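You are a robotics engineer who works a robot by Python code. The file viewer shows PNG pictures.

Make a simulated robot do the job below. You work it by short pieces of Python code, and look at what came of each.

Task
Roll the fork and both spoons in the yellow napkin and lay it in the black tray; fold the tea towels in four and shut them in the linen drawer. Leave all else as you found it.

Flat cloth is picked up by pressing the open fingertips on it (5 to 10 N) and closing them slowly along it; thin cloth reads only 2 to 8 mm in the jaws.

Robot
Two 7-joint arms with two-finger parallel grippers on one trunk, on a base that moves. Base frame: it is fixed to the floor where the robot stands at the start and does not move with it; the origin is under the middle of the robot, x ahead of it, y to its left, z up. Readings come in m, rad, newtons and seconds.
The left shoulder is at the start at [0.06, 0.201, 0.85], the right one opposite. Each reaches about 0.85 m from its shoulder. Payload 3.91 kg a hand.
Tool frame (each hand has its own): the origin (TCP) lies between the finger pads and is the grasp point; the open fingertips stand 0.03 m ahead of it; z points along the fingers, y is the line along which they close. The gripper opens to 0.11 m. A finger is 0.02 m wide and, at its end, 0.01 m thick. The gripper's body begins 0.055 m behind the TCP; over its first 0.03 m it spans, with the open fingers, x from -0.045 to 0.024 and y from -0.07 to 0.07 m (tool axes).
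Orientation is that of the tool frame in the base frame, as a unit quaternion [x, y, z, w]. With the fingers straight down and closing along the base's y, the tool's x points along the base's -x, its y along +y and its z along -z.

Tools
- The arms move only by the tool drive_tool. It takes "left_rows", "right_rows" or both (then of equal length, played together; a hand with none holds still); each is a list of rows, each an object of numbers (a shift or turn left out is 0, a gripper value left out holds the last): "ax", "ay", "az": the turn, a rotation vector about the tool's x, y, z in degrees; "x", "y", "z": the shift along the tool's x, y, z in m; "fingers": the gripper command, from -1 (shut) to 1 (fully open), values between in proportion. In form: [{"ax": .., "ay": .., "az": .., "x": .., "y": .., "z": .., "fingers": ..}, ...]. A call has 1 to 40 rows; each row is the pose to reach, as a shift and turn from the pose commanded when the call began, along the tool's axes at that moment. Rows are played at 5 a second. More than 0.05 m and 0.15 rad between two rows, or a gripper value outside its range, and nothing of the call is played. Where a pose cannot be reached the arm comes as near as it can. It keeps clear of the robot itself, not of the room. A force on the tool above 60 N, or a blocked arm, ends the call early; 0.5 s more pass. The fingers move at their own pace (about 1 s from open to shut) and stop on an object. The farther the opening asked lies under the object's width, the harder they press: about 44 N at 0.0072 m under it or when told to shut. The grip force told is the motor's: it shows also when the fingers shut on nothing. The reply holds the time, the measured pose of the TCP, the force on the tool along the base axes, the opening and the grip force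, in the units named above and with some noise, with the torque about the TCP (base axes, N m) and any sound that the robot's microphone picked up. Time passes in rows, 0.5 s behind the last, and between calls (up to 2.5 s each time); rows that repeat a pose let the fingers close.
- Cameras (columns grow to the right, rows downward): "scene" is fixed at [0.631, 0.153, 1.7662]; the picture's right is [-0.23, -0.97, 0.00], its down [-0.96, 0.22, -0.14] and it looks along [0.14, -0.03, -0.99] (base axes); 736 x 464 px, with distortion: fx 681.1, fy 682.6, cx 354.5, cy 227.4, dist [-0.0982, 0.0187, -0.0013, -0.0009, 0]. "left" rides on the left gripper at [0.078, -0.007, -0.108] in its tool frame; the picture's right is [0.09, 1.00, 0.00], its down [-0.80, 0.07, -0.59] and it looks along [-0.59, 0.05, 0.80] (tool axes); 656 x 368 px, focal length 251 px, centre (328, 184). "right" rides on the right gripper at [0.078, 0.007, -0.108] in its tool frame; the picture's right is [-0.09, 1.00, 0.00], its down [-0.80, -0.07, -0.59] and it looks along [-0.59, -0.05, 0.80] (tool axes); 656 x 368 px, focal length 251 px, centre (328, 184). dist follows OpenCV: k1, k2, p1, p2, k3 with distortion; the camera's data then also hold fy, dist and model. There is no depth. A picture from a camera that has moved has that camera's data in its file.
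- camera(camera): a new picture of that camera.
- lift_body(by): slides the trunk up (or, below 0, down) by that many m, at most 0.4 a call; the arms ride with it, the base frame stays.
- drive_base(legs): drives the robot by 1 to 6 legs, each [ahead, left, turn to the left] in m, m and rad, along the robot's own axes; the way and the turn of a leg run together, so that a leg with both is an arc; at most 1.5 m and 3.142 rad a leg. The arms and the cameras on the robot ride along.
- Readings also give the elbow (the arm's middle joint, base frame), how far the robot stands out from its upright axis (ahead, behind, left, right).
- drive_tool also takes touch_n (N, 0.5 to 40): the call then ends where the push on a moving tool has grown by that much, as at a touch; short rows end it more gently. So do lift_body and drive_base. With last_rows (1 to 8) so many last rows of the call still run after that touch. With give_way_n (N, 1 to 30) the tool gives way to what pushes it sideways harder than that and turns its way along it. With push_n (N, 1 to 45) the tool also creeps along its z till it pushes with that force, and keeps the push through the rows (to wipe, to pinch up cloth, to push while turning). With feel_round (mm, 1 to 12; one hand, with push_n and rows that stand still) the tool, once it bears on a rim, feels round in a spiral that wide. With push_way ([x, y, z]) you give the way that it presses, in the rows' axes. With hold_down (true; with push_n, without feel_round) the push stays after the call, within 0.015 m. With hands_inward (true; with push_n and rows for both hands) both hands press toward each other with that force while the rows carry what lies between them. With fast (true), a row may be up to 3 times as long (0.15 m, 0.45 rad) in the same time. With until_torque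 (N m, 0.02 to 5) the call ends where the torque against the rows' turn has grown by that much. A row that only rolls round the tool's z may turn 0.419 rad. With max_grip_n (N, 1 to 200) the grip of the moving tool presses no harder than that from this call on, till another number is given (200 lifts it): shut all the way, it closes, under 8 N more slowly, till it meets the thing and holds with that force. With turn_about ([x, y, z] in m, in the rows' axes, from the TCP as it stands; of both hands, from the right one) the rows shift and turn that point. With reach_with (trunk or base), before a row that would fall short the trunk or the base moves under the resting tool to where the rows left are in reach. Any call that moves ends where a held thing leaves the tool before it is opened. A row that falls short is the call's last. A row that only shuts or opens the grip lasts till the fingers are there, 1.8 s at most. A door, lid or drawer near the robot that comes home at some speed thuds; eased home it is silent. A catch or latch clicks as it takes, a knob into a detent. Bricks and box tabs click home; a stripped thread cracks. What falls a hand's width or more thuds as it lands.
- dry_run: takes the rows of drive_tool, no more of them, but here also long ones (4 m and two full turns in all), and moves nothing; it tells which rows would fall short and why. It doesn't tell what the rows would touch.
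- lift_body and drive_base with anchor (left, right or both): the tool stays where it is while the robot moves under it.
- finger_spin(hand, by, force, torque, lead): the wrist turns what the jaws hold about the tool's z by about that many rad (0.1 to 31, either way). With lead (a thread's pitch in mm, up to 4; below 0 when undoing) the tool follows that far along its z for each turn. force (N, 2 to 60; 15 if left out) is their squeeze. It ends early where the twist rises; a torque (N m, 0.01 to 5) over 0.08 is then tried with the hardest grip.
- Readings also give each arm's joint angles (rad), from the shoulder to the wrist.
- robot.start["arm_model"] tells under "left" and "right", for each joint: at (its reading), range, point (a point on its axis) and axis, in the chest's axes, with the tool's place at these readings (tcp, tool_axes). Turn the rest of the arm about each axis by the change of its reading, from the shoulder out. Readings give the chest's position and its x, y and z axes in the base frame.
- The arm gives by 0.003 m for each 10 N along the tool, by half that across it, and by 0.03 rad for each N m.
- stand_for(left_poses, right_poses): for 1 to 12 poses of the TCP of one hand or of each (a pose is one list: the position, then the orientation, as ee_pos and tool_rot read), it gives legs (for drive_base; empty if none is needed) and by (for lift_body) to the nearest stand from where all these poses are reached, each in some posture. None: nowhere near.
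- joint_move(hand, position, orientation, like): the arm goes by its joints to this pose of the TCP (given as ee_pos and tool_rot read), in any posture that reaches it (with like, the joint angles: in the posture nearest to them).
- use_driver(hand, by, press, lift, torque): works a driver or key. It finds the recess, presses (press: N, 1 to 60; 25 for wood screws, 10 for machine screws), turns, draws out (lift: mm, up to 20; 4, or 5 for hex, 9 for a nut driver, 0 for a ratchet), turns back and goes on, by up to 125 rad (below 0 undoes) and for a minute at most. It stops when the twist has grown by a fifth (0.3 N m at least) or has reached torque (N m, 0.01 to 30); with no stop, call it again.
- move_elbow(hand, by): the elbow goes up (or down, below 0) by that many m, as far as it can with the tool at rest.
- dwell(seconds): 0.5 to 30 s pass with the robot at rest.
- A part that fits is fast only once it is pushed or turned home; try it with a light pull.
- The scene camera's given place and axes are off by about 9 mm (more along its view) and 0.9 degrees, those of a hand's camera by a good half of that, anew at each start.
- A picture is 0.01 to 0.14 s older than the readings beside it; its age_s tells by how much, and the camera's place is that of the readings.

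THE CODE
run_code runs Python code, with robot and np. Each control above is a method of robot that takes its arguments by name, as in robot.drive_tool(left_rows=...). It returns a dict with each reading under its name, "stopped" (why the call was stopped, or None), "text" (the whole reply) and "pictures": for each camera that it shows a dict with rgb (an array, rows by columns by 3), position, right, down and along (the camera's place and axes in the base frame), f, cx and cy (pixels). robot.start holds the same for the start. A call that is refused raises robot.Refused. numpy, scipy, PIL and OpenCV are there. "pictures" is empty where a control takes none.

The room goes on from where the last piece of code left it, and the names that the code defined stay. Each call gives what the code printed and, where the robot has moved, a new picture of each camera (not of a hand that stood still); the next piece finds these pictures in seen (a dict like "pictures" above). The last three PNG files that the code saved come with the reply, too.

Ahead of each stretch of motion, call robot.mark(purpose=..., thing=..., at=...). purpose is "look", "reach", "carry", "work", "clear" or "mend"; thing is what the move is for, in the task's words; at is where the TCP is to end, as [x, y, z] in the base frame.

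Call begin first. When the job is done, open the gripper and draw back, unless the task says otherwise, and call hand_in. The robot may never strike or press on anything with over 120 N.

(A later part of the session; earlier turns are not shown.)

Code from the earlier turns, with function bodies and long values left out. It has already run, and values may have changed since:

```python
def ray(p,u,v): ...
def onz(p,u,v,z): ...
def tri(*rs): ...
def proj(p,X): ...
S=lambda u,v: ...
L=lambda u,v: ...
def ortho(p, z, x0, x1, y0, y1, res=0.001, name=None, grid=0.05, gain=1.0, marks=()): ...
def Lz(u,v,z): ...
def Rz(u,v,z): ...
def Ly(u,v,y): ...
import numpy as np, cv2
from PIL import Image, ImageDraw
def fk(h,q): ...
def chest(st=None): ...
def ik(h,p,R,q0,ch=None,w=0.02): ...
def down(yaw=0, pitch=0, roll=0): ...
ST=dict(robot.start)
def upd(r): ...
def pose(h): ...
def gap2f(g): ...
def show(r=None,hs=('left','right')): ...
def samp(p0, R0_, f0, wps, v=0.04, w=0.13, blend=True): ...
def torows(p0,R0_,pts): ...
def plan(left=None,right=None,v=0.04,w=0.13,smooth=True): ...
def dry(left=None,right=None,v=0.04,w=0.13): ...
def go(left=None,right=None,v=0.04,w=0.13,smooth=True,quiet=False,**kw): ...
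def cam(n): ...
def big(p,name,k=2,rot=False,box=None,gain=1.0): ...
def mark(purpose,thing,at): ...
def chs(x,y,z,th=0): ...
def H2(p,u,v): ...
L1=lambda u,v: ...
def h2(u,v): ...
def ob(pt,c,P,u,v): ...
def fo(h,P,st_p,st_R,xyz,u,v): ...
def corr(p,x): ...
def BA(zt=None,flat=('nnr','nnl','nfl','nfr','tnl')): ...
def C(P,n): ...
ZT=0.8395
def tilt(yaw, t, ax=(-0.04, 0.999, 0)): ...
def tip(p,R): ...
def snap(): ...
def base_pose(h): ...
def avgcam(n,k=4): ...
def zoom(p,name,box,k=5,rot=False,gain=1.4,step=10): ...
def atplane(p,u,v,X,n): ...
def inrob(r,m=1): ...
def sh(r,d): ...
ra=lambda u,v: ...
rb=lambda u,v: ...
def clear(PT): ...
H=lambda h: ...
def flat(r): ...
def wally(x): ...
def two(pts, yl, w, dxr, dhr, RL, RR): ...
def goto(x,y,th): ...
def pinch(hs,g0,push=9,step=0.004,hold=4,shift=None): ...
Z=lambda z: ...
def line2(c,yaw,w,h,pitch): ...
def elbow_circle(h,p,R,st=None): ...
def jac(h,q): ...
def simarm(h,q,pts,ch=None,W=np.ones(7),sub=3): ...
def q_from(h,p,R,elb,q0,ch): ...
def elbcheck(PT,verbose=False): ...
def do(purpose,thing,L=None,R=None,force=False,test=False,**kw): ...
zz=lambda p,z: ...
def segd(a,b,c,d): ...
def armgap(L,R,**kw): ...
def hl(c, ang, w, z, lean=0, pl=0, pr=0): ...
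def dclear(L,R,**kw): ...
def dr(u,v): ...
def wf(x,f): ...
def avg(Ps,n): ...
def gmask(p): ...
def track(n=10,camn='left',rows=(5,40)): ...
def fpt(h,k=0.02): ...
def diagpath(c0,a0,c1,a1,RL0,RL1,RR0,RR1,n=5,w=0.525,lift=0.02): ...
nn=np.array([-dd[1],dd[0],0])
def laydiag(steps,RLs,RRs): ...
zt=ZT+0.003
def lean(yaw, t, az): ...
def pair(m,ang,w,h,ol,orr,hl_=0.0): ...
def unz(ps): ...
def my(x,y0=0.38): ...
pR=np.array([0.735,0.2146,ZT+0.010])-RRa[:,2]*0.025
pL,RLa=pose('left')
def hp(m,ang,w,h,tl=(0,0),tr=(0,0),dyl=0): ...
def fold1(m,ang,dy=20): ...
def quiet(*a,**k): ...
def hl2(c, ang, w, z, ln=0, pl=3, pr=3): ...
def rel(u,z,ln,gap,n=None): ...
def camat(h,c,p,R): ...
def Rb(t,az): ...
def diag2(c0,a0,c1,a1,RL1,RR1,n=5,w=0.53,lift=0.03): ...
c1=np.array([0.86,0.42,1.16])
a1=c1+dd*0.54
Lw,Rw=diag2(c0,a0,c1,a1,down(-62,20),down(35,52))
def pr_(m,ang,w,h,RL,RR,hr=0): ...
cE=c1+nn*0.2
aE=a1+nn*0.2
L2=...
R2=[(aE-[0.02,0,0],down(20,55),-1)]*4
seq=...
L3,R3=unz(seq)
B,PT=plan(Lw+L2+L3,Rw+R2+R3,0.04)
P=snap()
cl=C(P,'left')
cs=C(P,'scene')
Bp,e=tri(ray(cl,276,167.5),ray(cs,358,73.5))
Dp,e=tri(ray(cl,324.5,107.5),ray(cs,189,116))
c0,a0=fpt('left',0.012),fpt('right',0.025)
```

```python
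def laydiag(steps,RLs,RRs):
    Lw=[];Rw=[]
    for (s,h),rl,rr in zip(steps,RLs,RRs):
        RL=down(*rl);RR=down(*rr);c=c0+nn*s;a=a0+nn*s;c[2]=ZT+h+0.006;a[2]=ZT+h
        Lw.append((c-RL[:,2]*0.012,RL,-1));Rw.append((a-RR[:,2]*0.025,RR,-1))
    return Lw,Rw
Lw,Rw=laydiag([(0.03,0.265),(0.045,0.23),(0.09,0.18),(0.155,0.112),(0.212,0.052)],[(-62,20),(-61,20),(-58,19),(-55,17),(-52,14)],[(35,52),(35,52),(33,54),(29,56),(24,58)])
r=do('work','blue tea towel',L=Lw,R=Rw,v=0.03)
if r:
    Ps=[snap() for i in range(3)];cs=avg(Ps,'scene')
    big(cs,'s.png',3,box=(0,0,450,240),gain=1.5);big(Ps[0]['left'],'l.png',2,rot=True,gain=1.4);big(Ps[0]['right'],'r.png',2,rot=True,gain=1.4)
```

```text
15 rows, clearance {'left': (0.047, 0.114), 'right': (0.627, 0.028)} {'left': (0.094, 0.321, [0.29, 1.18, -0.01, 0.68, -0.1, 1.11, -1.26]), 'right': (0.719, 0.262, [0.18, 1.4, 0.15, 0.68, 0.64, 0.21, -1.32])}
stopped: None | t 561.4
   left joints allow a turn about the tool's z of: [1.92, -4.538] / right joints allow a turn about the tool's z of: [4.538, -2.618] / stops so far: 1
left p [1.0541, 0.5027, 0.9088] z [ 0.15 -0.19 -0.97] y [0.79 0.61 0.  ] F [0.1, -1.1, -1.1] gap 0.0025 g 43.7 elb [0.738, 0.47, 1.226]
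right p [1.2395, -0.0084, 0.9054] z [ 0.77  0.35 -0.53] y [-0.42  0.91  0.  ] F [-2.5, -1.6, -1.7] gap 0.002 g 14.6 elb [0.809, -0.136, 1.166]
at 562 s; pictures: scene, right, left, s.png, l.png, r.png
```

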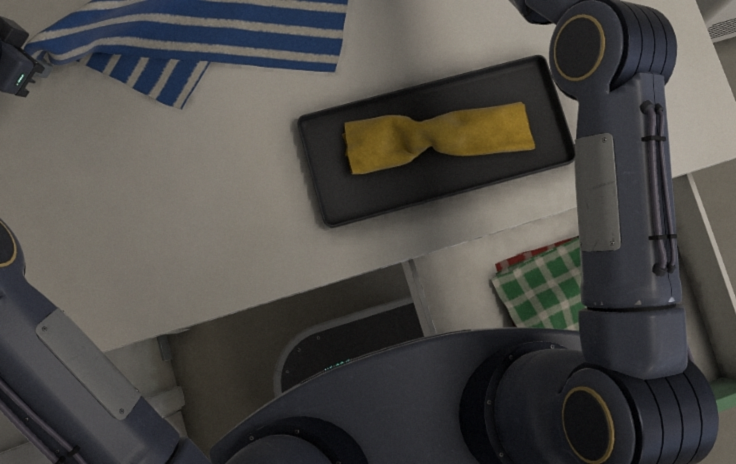

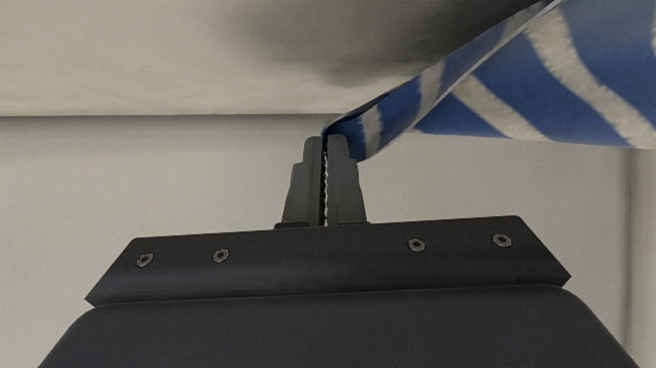

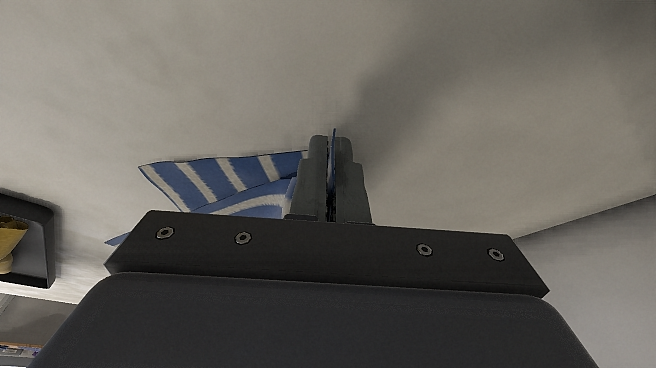

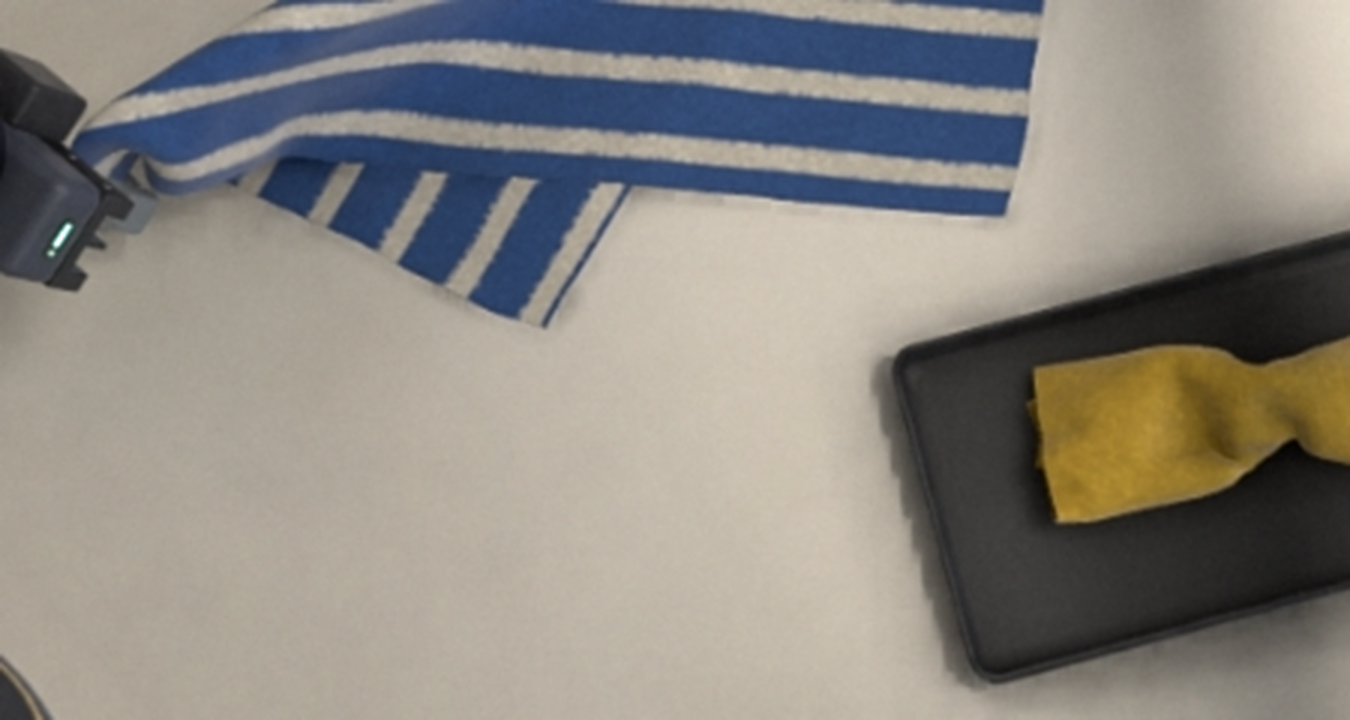

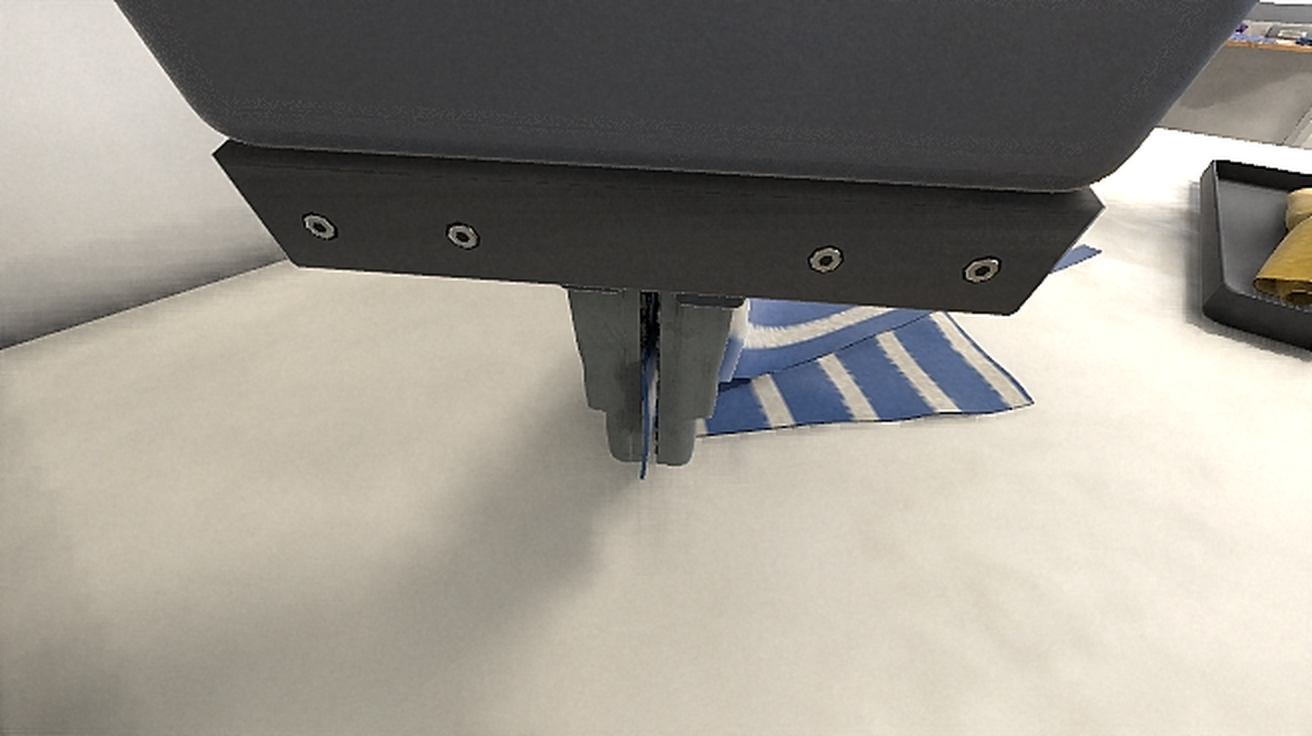

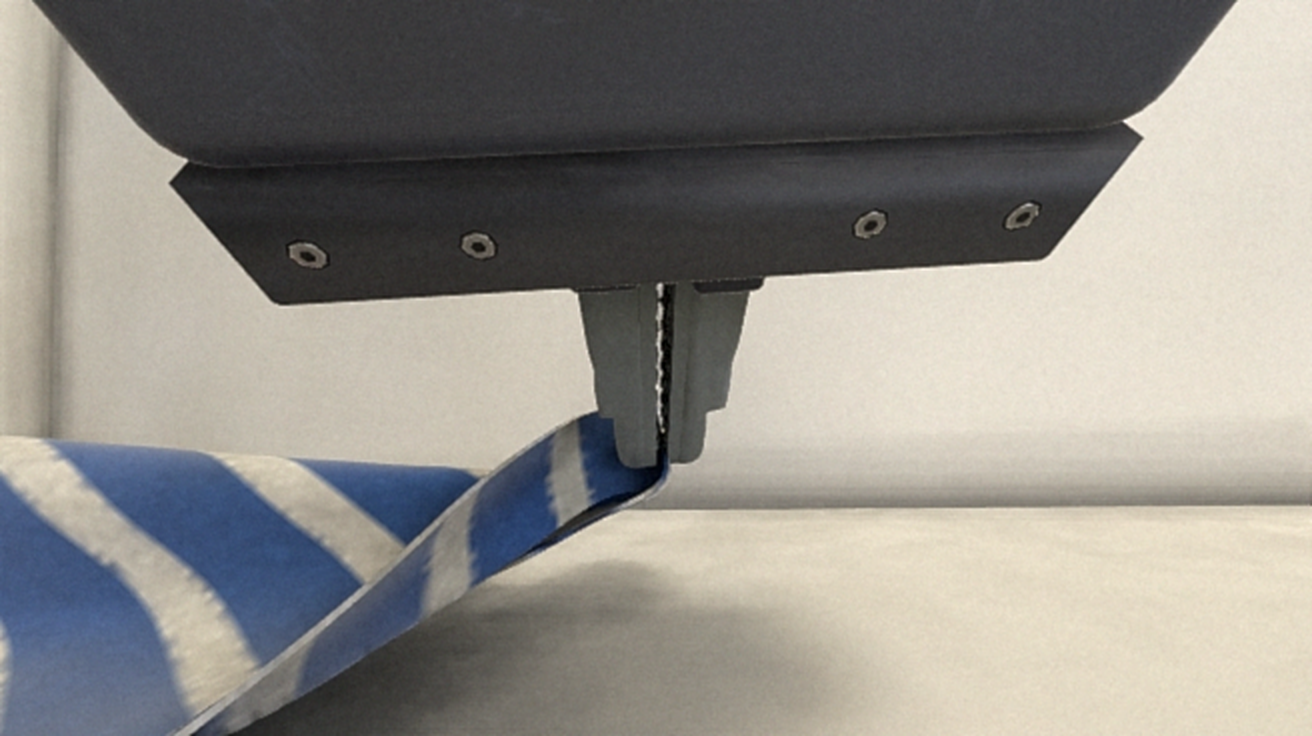

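```python
import inspect
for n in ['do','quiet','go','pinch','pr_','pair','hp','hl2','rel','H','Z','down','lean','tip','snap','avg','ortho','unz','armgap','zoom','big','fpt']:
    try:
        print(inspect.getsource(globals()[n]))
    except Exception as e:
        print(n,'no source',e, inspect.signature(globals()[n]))
print(pose('left'),pose('right'))
```

```text
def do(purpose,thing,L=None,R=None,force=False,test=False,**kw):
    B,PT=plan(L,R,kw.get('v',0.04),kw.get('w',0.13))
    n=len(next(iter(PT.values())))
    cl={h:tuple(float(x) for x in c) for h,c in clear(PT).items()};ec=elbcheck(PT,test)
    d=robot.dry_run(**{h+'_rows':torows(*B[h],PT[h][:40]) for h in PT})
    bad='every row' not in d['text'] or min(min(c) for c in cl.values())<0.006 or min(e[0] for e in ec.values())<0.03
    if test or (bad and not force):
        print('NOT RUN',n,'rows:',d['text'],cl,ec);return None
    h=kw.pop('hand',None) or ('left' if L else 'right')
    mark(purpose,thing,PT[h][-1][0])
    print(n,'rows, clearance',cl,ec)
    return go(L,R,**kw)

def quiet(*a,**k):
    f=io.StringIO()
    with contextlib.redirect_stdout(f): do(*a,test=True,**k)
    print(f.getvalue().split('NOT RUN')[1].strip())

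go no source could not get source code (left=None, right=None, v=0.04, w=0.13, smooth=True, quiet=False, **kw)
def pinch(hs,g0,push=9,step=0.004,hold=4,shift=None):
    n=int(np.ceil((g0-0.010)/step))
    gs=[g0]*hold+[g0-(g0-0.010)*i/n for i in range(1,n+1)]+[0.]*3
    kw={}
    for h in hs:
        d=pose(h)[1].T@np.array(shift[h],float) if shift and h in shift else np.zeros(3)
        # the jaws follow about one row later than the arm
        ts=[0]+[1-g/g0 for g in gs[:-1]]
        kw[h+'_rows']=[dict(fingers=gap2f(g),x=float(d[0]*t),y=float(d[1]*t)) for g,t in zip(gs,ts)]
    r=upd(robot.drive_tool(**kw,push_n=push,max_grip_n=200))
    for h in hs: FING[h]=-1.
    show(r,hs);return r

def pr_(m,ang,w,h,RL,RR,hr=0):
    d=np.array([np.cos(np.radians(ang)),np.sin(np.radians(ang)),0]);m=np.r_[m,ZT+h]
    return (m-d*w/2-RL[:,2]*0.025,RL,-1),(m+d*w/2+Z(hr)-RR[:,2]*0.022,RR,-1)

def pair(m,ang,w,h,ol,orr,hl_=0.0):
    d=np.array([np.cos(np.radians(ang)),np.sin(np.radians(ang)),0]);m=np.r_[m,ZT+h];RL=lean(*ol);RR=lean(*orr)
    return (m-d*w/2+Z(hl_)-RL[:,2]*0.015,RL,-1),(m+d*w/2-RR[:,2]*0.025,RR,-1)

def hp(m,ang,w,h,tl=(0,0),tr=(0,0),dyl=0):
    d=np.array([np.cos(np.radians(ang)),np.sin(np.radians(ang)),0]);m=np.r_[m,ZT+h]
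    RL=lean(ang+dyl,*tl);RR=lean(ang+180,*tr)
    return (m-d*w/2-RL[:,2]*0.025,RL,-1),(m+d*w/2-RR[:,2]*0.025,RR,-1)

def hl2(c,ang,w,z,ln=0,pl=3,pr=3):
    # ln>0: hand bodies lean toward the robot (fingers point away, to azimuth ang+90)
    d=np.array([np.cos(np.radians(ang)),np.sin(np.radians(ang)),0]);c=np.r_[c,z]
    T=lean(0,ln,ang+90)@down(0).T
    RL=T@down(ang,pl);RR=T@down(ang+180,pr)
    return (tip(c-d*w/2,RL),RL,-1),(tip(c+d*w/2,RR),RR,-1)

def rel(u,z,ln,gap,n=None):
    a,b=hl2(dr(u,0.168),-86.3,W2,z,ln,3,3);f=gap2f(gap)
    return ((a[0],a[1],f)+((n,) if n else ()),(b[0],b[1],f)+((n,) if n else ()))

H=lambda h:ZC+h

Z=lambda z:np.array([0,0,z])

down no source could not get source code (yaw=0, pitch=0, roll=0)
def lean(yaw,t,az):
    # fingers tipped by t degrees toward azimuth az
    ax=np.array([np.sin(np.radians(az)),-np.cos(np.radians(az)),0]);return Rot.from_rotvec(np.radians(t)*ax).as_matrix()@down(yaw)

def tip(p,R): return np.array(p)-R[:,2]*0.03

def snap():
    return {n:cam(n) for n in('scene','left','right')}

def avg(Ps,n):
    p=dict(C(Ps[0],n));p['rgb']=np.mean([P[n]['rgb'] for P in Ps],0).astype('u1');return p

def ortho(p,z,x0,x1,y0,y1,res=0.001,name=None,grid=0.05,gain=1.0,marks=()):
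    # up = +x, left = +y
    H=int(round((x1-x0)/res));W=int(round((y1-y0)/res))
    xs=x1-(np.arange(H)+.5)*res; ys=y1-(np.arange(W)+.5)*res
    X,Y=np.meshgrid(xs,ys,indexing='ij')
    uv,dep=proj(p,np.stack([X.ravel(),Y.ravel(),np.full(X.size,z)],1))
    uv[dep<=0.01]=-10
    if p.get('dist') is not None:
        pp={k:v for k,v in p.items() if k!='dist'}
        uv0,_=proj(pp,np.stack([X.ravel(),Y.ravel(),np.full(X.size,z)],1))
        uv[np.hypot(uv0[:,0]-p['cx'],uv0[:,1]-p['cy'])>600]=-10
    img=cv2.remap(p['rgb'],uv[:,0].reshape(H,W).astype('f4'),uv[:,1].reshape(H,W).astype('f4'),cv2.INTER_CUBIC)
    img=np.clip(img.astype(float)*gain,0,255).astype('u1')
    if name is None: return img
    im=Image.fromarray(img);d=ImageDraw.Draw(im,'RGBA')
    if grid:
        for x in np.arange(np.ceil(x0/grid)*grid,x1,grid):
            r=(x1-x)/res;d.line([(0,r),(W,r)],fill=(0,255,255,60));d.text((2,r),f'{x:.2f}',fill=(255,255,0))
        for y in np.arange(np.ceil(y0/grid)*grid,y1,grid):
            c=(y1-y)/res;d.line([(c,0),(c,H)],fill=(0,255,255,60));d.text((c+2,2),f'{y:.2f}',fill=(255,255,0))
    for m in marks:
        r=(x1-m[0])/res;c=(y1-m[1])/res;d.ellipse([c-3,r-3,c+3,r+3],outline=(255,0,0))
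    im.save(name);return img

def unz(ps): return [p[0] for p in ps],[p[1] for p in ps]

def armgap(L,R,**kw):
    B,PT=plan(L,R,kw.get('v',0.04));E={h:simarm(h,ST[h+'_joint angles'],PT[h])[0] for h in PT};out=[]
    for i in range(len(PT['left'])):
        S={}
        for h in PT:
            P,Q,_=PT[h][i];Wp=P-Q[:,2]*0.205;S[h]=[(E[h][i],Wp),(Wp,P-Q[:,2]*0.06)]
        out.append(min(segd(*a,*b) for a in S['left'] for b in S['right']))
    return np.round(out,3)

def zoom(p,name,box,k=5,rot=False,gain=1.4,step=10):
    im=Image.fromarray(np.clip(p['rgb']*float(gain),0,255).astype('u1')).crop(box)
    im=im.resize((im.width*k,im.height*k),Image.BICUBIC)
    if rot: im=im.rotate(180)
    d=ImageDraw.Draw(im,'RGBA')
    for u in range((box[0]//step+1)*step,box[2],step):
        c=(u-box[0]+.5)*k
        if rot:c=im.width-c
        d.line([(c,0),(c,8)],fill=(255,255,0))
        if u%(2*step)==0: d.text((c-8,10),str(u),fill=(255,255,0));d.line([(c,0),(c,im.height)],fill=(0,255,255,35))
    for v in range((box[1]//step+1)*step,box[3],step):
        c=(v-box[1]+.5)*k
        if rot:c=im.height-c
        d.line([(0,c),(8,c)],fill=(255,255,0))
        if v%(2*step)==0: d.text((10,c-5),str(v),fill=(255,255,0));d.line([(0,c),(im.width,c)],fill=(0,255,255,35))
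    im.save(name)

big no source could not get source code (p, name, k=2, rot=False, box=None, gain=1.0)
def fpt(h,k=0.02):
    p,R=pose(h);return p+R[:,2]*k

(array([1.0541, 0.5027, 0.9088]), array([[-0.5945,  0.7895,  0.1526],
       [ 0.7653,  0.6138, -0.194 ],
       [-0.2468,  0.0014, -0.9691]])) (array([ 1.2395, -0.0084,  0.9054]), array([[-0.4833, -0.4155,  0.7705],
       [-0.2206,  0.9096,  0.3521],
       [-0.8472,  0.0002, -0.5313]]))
at 562 s; pictures: none, as the robot has not moved
```

```python
Ps=[snap() for _ in range(4)]
s=avg(Ps,'scene');l=avg(Ps,'left');r=avg(Ps,'right')
big(s,'a.png',2,gain=1.3)
ortho(s,zt,0.65,1.35,-0.2,0.7,0.001,'b.png',gain=1.5)
Image.fromarray(np.vstack([l['rgb'],r['rgb']])).resize((984,1104)).save('c.png')
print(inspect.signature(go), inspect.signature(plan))
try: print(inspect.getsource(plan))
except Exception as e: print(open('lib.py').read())
```

```text
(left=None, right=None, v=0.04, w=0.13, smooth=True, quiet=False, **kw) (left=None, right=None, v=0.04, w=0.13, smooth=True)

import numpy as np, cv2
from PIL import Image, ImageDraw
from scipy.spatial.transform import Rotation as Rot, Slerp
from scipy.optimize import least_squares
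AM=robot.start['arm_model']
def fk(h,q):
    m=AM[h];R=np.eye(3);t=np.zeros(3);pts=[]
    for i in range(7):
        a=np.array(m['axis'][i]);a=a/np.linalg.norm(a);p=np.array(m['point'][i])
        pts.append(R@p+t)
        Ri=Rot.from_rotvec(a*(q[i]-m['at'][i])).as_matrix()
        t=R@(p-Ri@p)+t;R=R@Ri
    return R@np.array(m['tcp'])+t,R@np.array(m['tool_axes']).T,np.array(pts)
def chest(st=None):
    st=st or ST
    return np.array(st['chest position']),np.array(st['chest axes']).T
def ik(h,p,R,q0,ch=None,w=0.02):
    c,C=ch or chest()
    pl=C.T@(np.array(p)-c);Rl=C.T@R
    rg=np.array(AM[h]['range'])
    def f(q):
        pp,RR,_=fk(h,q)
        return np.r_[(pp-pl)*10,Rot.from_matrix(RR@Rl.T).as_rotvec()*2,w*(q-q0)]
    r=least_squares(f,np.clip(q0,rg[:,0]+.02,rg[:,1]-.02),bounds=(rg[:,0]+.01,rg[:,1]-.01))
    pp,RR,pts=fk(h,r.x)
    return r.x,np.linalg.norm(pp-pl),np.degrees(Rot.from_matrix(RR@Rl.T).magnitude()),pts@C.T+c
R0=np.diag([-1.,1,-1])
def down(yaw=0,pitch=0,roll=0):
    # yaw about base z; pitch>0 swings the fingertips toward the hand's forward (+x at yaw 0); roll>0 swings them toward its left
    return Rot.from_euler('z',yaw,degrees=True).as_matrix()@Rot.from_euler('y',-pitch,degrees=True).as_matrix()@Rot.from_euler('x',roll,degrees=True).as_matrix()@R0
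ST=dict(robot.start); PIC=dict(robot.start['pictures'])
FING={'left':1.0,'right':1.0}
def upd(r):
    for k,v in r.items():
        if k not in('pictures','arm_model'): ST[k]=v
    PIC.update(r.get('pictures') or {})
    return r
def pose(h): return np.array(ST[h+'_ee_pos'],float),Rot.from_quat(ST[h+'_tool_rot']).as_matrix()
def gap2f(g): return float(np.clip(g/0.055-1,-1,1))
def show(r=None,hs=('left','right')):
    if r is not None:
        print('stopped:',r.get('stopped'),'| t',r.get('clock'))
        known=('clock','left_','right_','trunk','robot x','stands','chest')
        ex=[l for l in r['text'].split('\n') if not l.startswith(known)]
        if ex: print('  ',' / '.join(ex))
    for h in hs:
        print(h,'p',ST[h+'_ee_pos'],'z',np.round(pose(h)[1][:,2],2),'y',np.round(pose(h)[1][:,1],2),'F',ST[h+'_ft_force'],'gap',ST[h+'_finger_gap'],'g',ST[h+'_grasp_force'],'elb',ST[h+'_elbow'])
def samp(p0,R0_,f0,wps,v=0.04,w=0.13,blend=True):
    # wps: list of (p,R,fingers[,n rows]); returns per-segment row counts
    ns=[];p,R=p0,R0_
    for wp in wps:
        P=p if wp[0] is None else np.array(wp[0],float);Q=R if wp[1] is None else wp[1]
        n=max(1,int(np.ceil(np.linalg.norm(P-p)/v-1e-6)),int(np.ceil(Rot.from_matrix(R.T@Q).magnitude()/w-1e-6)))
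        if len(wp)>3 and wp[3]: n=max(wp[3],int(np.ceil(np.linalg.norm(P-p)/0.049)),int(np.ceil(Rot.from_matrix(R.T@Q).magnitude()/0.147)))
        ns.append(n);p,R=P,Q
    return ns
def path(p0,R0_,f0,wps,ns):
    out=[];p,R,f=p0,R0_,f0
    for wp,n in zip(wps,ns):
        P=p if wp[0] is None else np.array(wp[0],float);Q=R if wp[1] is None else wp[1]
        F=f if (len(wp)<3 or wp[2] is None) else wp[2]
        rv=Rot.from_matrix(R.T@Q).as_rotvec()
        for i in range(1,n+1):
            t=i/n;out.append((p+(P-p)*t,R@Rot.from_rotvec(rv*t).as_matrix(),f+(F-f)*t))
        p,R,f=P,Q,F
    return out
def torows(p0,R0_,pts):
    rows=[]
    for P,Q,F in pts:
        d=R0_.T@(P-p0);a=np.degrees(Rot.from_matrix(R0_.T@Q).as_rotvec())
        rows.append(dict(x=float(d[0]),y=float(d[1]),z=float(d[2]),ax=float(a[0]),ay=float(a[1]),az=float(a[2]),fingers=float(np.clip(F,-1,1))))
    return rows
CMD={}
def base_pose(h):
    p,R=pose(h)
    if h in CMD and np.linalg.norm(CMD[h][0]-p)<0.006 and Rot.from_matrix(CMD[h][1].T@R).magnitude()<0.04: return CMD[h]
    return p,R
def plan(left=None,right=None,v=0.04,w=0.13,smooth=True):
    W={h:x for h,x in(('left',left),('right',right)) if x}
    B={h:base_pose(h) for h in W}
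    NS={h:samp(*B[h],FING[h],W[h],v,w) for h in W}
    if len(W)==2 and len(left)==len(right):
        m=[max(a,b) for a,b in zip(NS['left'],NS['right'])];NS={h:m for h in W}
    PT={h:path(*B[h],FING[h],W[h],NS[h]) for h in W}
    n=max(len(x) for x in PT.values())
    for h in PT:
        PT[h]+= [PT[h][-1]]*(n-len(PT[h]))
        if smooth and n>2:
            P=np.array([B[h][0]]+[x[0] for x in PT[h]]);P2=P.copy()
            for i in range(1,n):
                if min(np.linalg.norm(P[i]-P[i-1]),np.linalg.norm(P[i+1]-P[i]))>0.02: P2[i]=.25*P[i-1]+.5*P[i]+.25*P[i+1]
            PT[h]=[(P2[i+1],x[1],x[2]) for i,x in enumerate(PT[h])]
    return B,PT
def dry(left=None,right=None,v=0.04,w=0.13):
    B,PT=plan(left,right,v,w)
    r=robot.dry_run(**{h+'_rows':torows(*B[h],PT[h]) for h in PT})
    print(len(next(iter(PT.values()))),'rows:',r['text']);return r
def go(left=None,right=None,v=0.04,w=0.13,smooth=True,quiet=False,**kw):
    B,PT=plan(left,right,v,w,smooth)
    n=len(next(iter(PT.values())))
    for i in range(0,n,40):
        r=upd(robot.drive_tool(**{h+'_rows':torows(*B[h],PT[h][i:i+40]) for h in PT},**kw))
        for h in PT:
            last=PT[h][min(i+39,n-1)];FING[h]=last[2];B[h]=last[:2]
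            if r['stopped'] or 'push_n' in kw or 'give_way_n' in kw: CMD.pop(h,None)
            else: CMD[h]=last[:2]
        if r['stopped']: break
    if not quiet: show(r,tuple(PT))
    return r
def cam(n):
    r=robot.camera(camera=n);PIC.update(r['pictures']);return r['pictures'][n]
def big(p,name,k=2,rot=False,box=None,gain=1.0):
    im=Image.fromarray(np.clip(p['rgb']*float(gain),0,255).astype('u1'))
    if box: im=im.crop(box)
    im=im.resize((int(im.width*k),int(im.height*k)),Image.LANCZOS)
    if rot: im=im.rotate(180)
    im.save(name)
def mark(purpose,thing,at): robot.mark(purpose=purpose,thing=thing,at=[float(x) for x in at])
at 562 s; pictures: a.png, b.png, c.png
```

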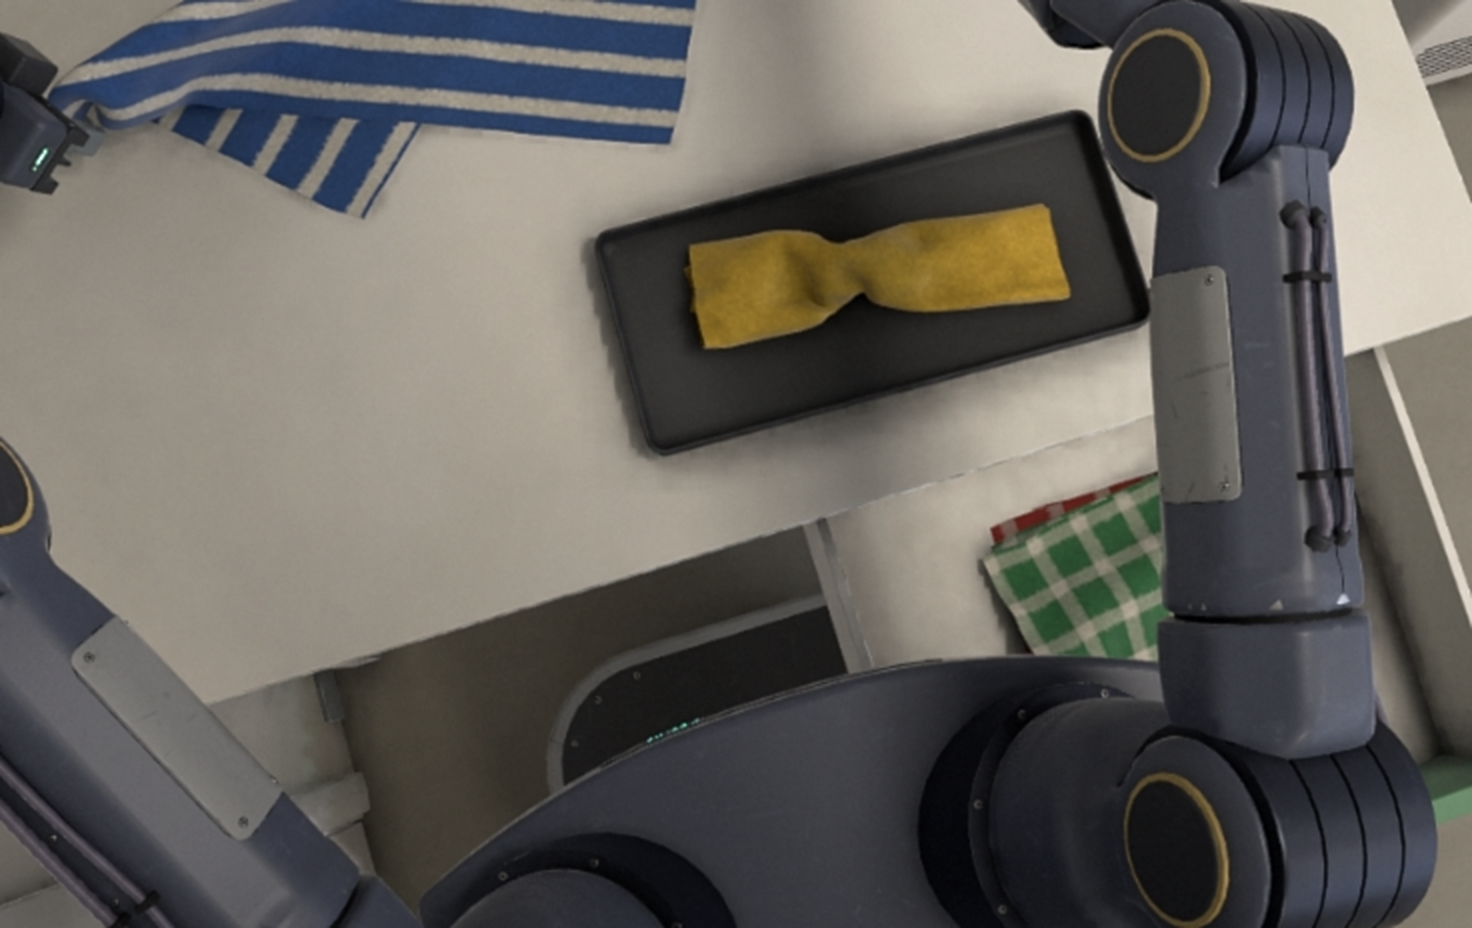

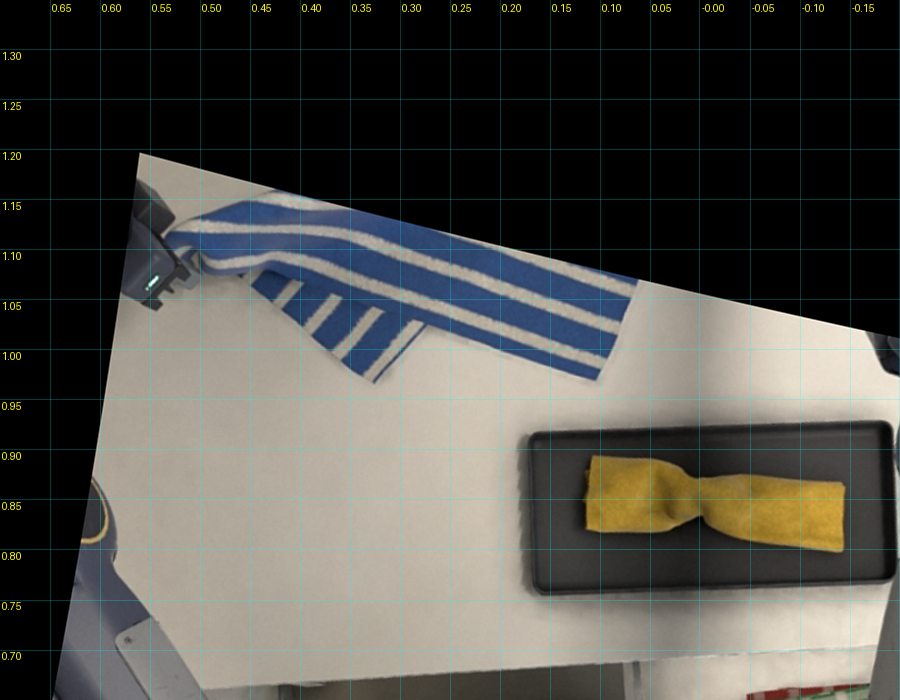

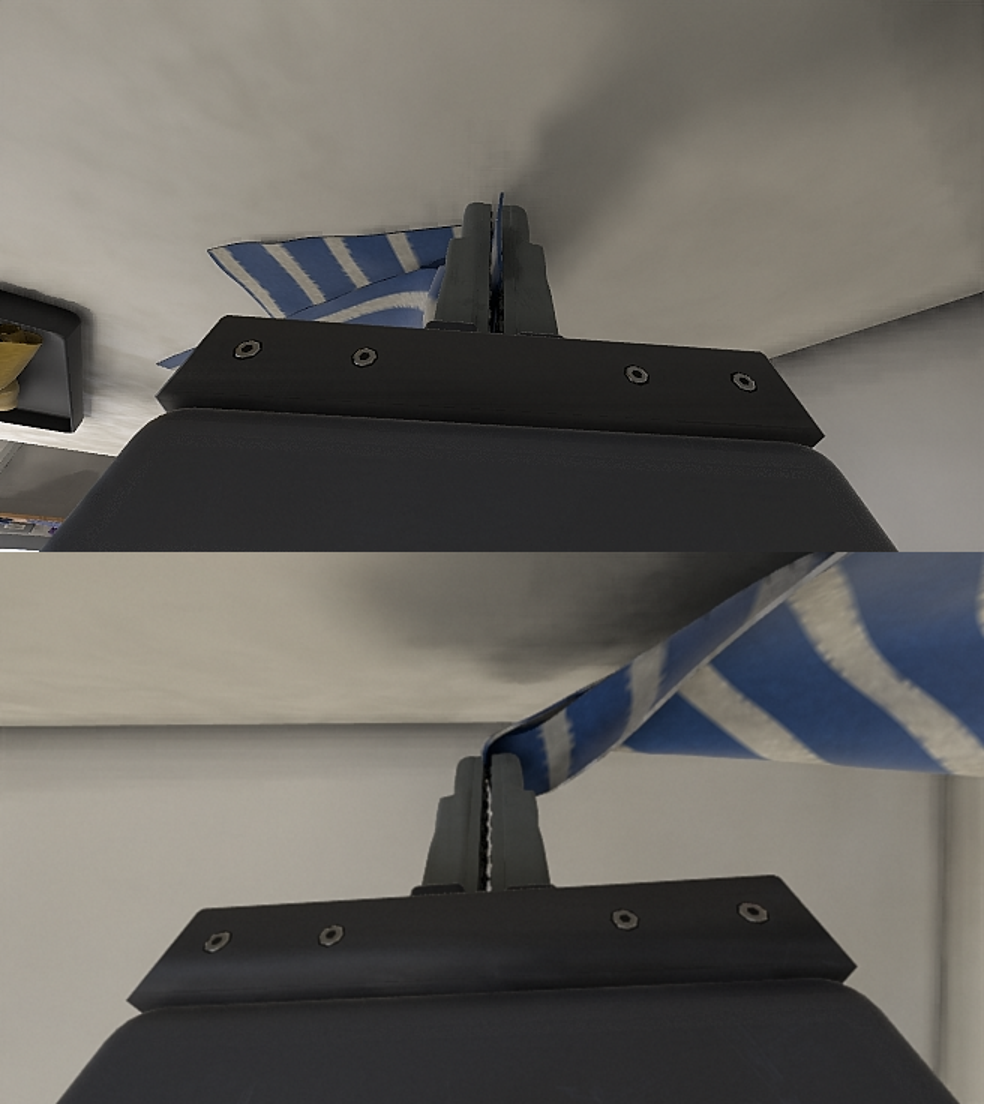

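```python
zoom(s,'a.png',(280,0,380,100),8,gain=1.6)
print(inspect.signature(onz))
pB=onz(s,(335.3,71.3),zt);pl_=onz(s,(260,66.3),zt);ps_=onz(s,(346,10),zt)
print(pB,pl_,ps_)
eL=(pl_-pB)/np.linalg.norm(pl_-pB);eS=(ps_-pB)/np.linalg.norm(ps_-pB)
print(np.degrees(np.arctan2(eL[1],eL[0])),np.degrees(np.arctan2(eS[1],eS[0])))
gB=pB+0.037*eL+0.017*eS;print(gB)
pL,RL0=pose('left')
f5=gap2f(0.05)
Lw=[(pL+Z(0.002),RL0,gap2f(0.03),2),(pL+np.array([-0.01,-0.01,0.06]),down(-50,12),f5),(np.r_[1.01,0.30,H(0.11)],down(-32,6),f5),(np.r_[gB[:2]+[0,0.02],H(0.08)],down(-19,0),f5),(np.r_[gB[:2],H(0.045)],down(-18,0),f5)]
quiet('reach','blue towel',L=Lw)
pR,RR0=pose('right')
print(armgap(Lw,[(pR,RR0,-1)]*len(Lw)))
```

```text
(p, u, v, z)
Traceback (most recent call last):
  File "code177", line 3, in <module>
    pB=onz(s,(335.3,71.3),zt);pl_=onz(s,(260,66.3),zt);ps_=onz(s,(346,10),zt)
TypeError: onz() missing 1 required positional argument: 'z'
at 562 s; pictures: a.png
```

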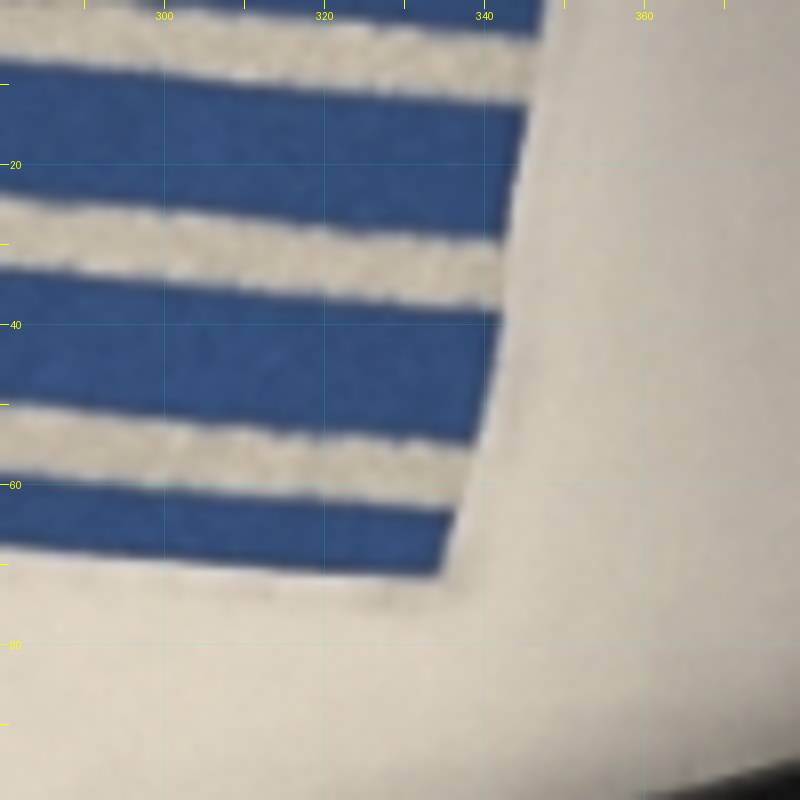

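```python
pB=onz(s,334.5,71.5,zt);pl_=onz(s,280,67.6,zt);ps_=onz(s,345.7,10,zt)
print(pB,pl_,ps_)
eL=(pl_-pB)/np.linalg.norm(pl_-pB);eS=(ps_-pB)/np.linalg.norm(ps_-pB)
print(np.degrees(np.arctan2(eL[1],eL[0])),np.degrees(np.arctan2(eS[1],eS[0])))
gB=pB+0.037*eL+0.017*eS;print(gB)
pL,RL0=pose('left')
f5=gap2f(0.05)
Lw=[(pL+Z(0.002),RL0,gap2f(0.03),2),(pL+np.array([-0.01,-0.01,0.06]),down(-50,12),f5),(np.r_[1.01,0.30,H(0.11)],down(-32,6),f5),(np.r_[gB[:2]+[0,0.02],H(0.08)],down(-19,0),f5),(np.r_[gB[:2],H(0.045)],down(-18,0),f5)]
quiet('reach','blue towel',L=Lw)
pR,RR0=pose('right')
print(armgap(Lw,[(pR,RR0,-1)]*len(Lw)))
```

```text
[0.9693 0.104  0.8425] [0.9928 0.1776 0.8425] [1.0557 0.0676 0.8425]
72.29914101219687 -22.83578762819468
[0.9962 0.1326 0.8425]
15 rows: every row is in reach {'left': (0.046, 0.115)} {'left': (0.112, 0.324, [-0.51, 1.28, -0.28, 0.96, -0.06, 1.05, 0.05])}
[0.565 0.565 0.562 0.553 0.527 0.492 0.457 0.422 0.387 0.352 0.316 0.282
 0.252 0.236 0.226]
at 562 s; pictures: scene
```

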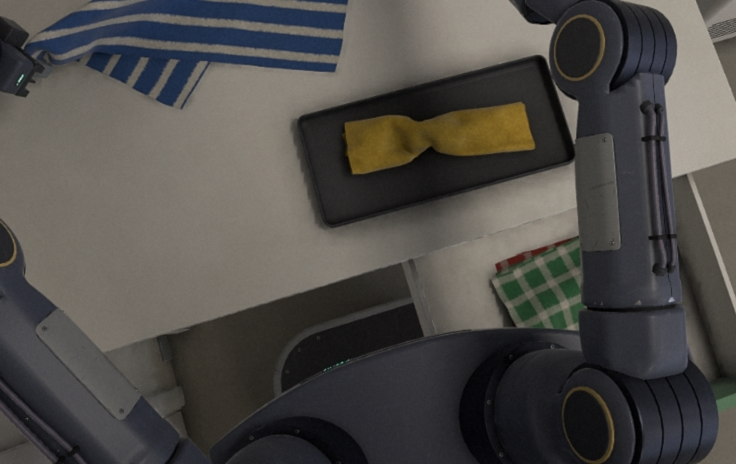

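```python
r=do('clear','blue tea towel',L=[(pL+Z(0.002),RL0,gap2f(0.035),3),(pL+np.array([-0.01,-0.005,0.05]),down(-50,12),f5,2)])
r=do('reach','blue tea towel',L=Lw[2:])
Ps=[snap() for _ in range(3)]
s=avg(Ps,'scene');l=avg(Ps,'left')
pL,RL0=pose('left')
ortho(l,zt,0.9,1.2,0.0,0.3,0.0004,'a.png',gain=1.3,marks=[gB,pB])
```

```text
5 rows, clearance {'left': (0.046, 0.114)} {'left': (0.112, 0.323, [0.23, 1.05, -0.06, 0.78, -0.09, 1.15, -1.19])}
stopped: None | t 564.3
   left joints allow a turn about the tool's z of: [1.92, -4.538] / stops so far: 1
left p [1.0446, 0.4973, 0.9587] z [ 0.13 -0.16 -0.98] y [ 0.77  0.64 -0.  ] F [0.0, -0.9, -1.1] gap 0.0495 g 0.1 elb [0.727, 0.461, 1.263]
12 rows, clearance {'left': (0.093, 0.128)} {'left': (0.136, 0.374, [-0.5, 1.28, -0.28, 0.96, -0.06, 1.05, 0.05])}
stopped: None | t 567.8
   left joints allow a turn about the tool's z of: [3.316, -3.316] / stops so far: 1
left p [0.9975, 0.1327, 0.9137] z [ 0.    0.01 -1.  ] y [0.31 0.95 0.01] F [-0.2, -0.7, -0.9] gap 0.0495 g 0.1 elb [0.741, 0.231, 1.275]
at 568 s; pictures: scene, left, a.png
```

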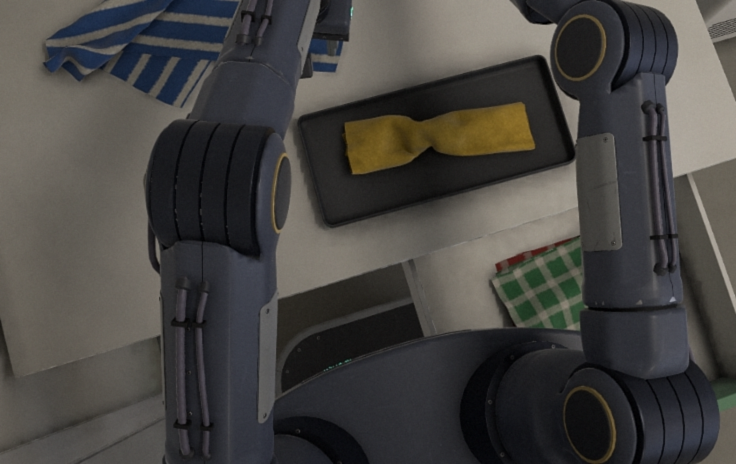

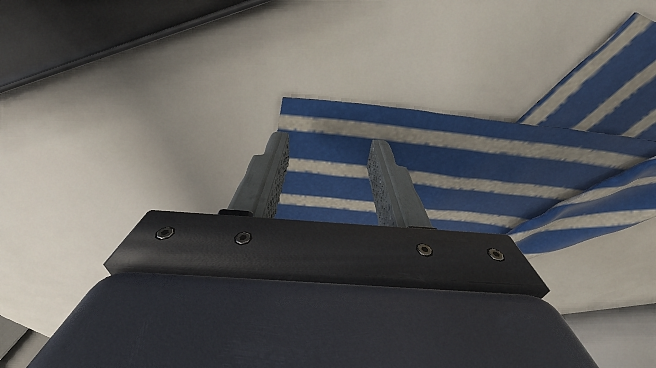

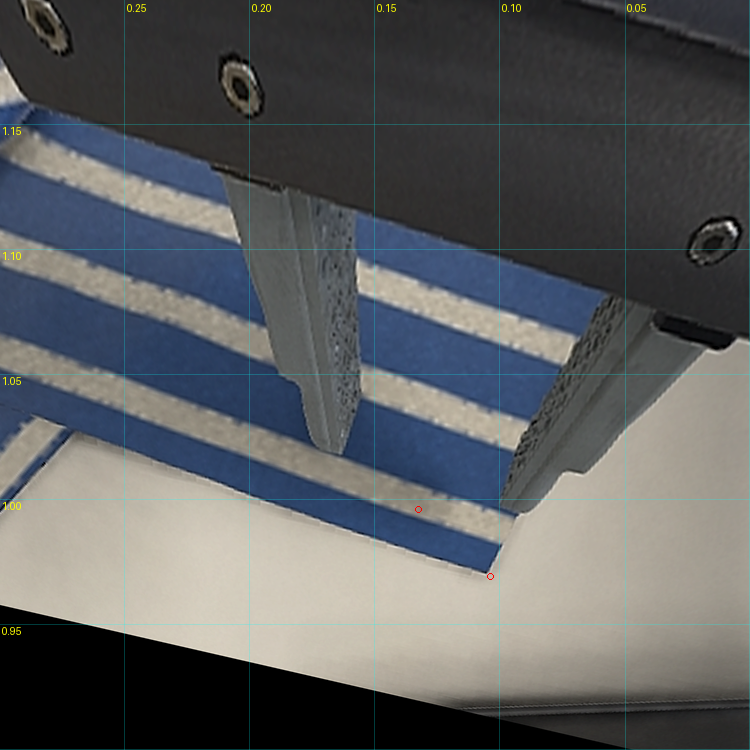

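```python
r=do('reach','blue tea towel',L=[(np.r_[gB[:2]+[0.001,0.0],H(0.004)],down(-18,0),f5,3)])
mark('work','blue tea towel',np.r_[gB[:2],H(0)])
r=pinch(['left'],0.05)
r=upd(robot.dwell(seconds=0.5));show(r)
```

```text
3 rows, clearance {'left': (0.452, 0.087)} {'left': (0.353, 0.35, [-0.47, 1.35, -0.26, 0.94, -0.08, 0.99, 0.06])}
stopped: None | t 568.9
   left joints allow a turn about the tool's z of: [3.316, -3.316] / stops so far: 1
left p [0.9974, 0.1324, 0.8741] z [-0. -0. -1.] y [ 0.31  0.95 -0.  ] F [-0.3, -0.9, -0.6] gap 0.0495 g 0.0 elb [0.751, 0.229, 1.251]
stopped: None | t 577.6
   left joints allow a turn about the tool's z of: [3.316, -3.316] / stops so far: 1
left p [0.9983, 0.1315, 0.8714] z [-0. -0. -1.] y [ 0.3   0.95 -0.  ] F [-1.2, -1.1, 9.0] gap 0.0027 g 10.8 elb [0.752, 0.229, 1.247]
stopped: None | t 578.1
   stops so far: 1
left p [0.9983, 0.1315, 0.8714] z [-0. -0. -1.] y [ 0.3   0.95 -0.  ] F [-1.4, -1.0, 9.5] gap 0.0027 g 10.8 elb [0.752, 0.229, 1.247]
right p [1.2393, -0.0095, 0.9049] z [ 0.77  0.35 -0.53] y [-0.41  0.91 -0.  ] F [-1.9, -1.9, -1.7] gap 0.002 g 14.3 elb [0.81, -0.135, 1.164]
at 578 s; pictures: scene, left
```

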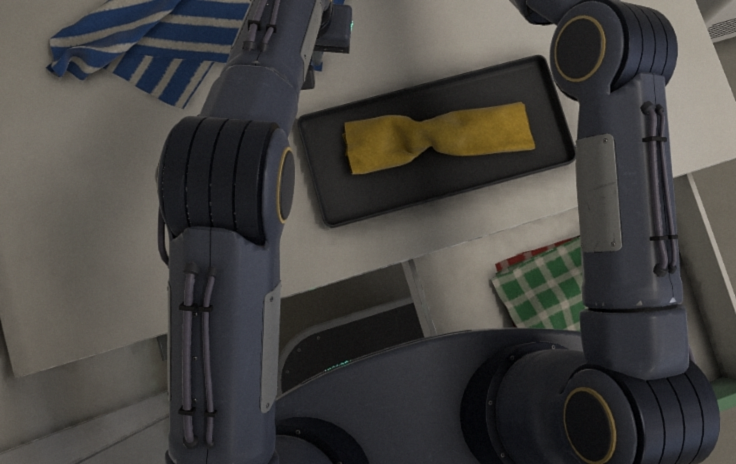

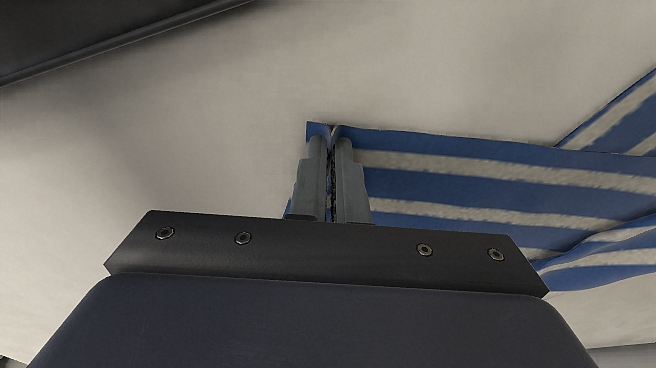

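```python
pL,RL0=pose('left');pR,RR0=pose('right')
print(np.linalg.norm(fpt('left',0.025)-fpt('right',0.022)))
w0=((pL+Z(0.04),RL0,-1),(pR+np.array([-0.012,0.005,0.02]),RR0,-1))
seq=[w0,pr_((1.115,0.15),-45,0.27,0.2,down(-45,10),down(25,60)),pr_((1.17,0.385),-86,0.275,0.5,lean(-82,68,8),down(28,76))]
Lw,Rw=unz(seq)
quiet('carry','blue tea towel',L=Lw,R=Rw)
print(armgap(Lw,Rw))
B_,PT_=plan(Lw,Rw)
print([round(float(np.linalg.norm(a[0]+a[1][:,2]*0.025-b[0]-b[1][:,2]*0.022)),3) for a,b in zip(PT_['left'],PT_['right'])])
```

```text
0.2941853338445785
18 rows: every row is in reach {'left': (0.05, 0.103), 'right': (0.386, 0.038)} {'left': (0.134, 0.357, [0.08, 0.64, 0.06, 0.76, -0.35, 0.54, -1.61]), 'right': (0.533, 0.276, [-0.7, 1.01, -0.73, 0.67, 0.7, 0.39, -0.45])}
[0.222 0.223 0.229 0.239 0.248 0.258 0.267 0.27  0.271 0.272 0.273 0.275
 0.277 0.281 0.285 0.29  0.295 0.302]
[0.287, 0.281, 0.275, 0.272, 0.27, 0.269, 0.268, 0.265, 0.261, 0.259, 0.257, 0.257, 0.257, 0.259, 0.262, 0.265, 0.27, 0.275]
at 578 s; pictures: scene
```

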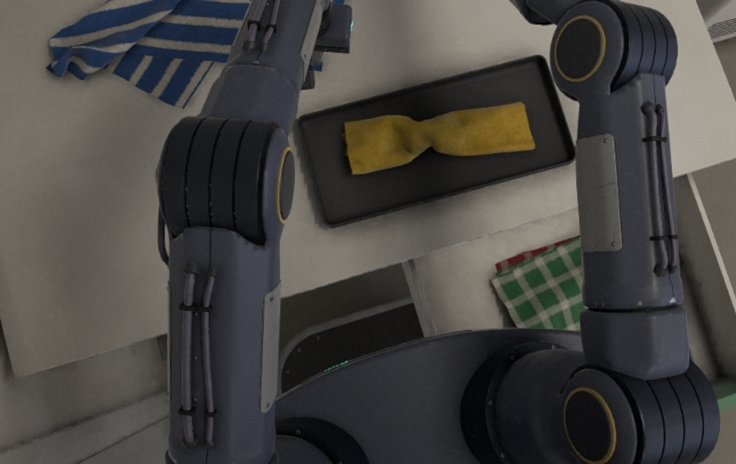

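```python
seq=[w0,pr_((1.115,0.15),-45,0.28,0.2,down(-45,10),down(25,60)),pr_((1.17,0.38),-86,0.29,0.5,lean(-82,68,8),down(28,76))]
Lw,Rw=unz(seq)
r=do('carry','blue tea towel',L=Lw,R=Rw,v=0.035)
Ps=[snap() for _ in range(2)]
l=avg(Ps,'left');r_=avg(Ps,'right')
Image.fromarray(np.vstack([l['rgb'],r_['rgb']])).resize((984,1104)).save('c.png')
```

```text
20 rows, clearance {'left': (0.047, 0.103), 'right': (0.398, 0.038)} {'left': (0.132, 0.357, [0.08, 0.64, 0.07, 0.75, -0.35, 0.54, -1.62]), 'right': (0.543, 0.276, [-0.68, 0.98, -0.68, 0.71, 0.68, 0.38, -0.49])}
stopped: None | t 583.2
   left joints allow a turn about the tool's z of: [1.571, -5.236] / right joints allow a turn about the tool's z of: [3.665, -3.316] / stops so far: 1
left p [1.137, 0.5224, 1.3473] z [ 0.92  0.13 -0.38] y [0.37 0.06 0.93] F [0.4, -1.6, -1.0] gap 0.0027 g 10.1 elb [0.641, 0.446, 1.38]
right p [1.1626, 0.2272, 1.3455] z [ 0.86  0.45 -0.24] y [-0.46  0.89  0.  ] F [-2.5, -2.4, -2.1] gap 0.002 g 14.7 elb [0.687, 0.038, 1.368]
at 584 s; pictures: scene, right, left, c.png
```

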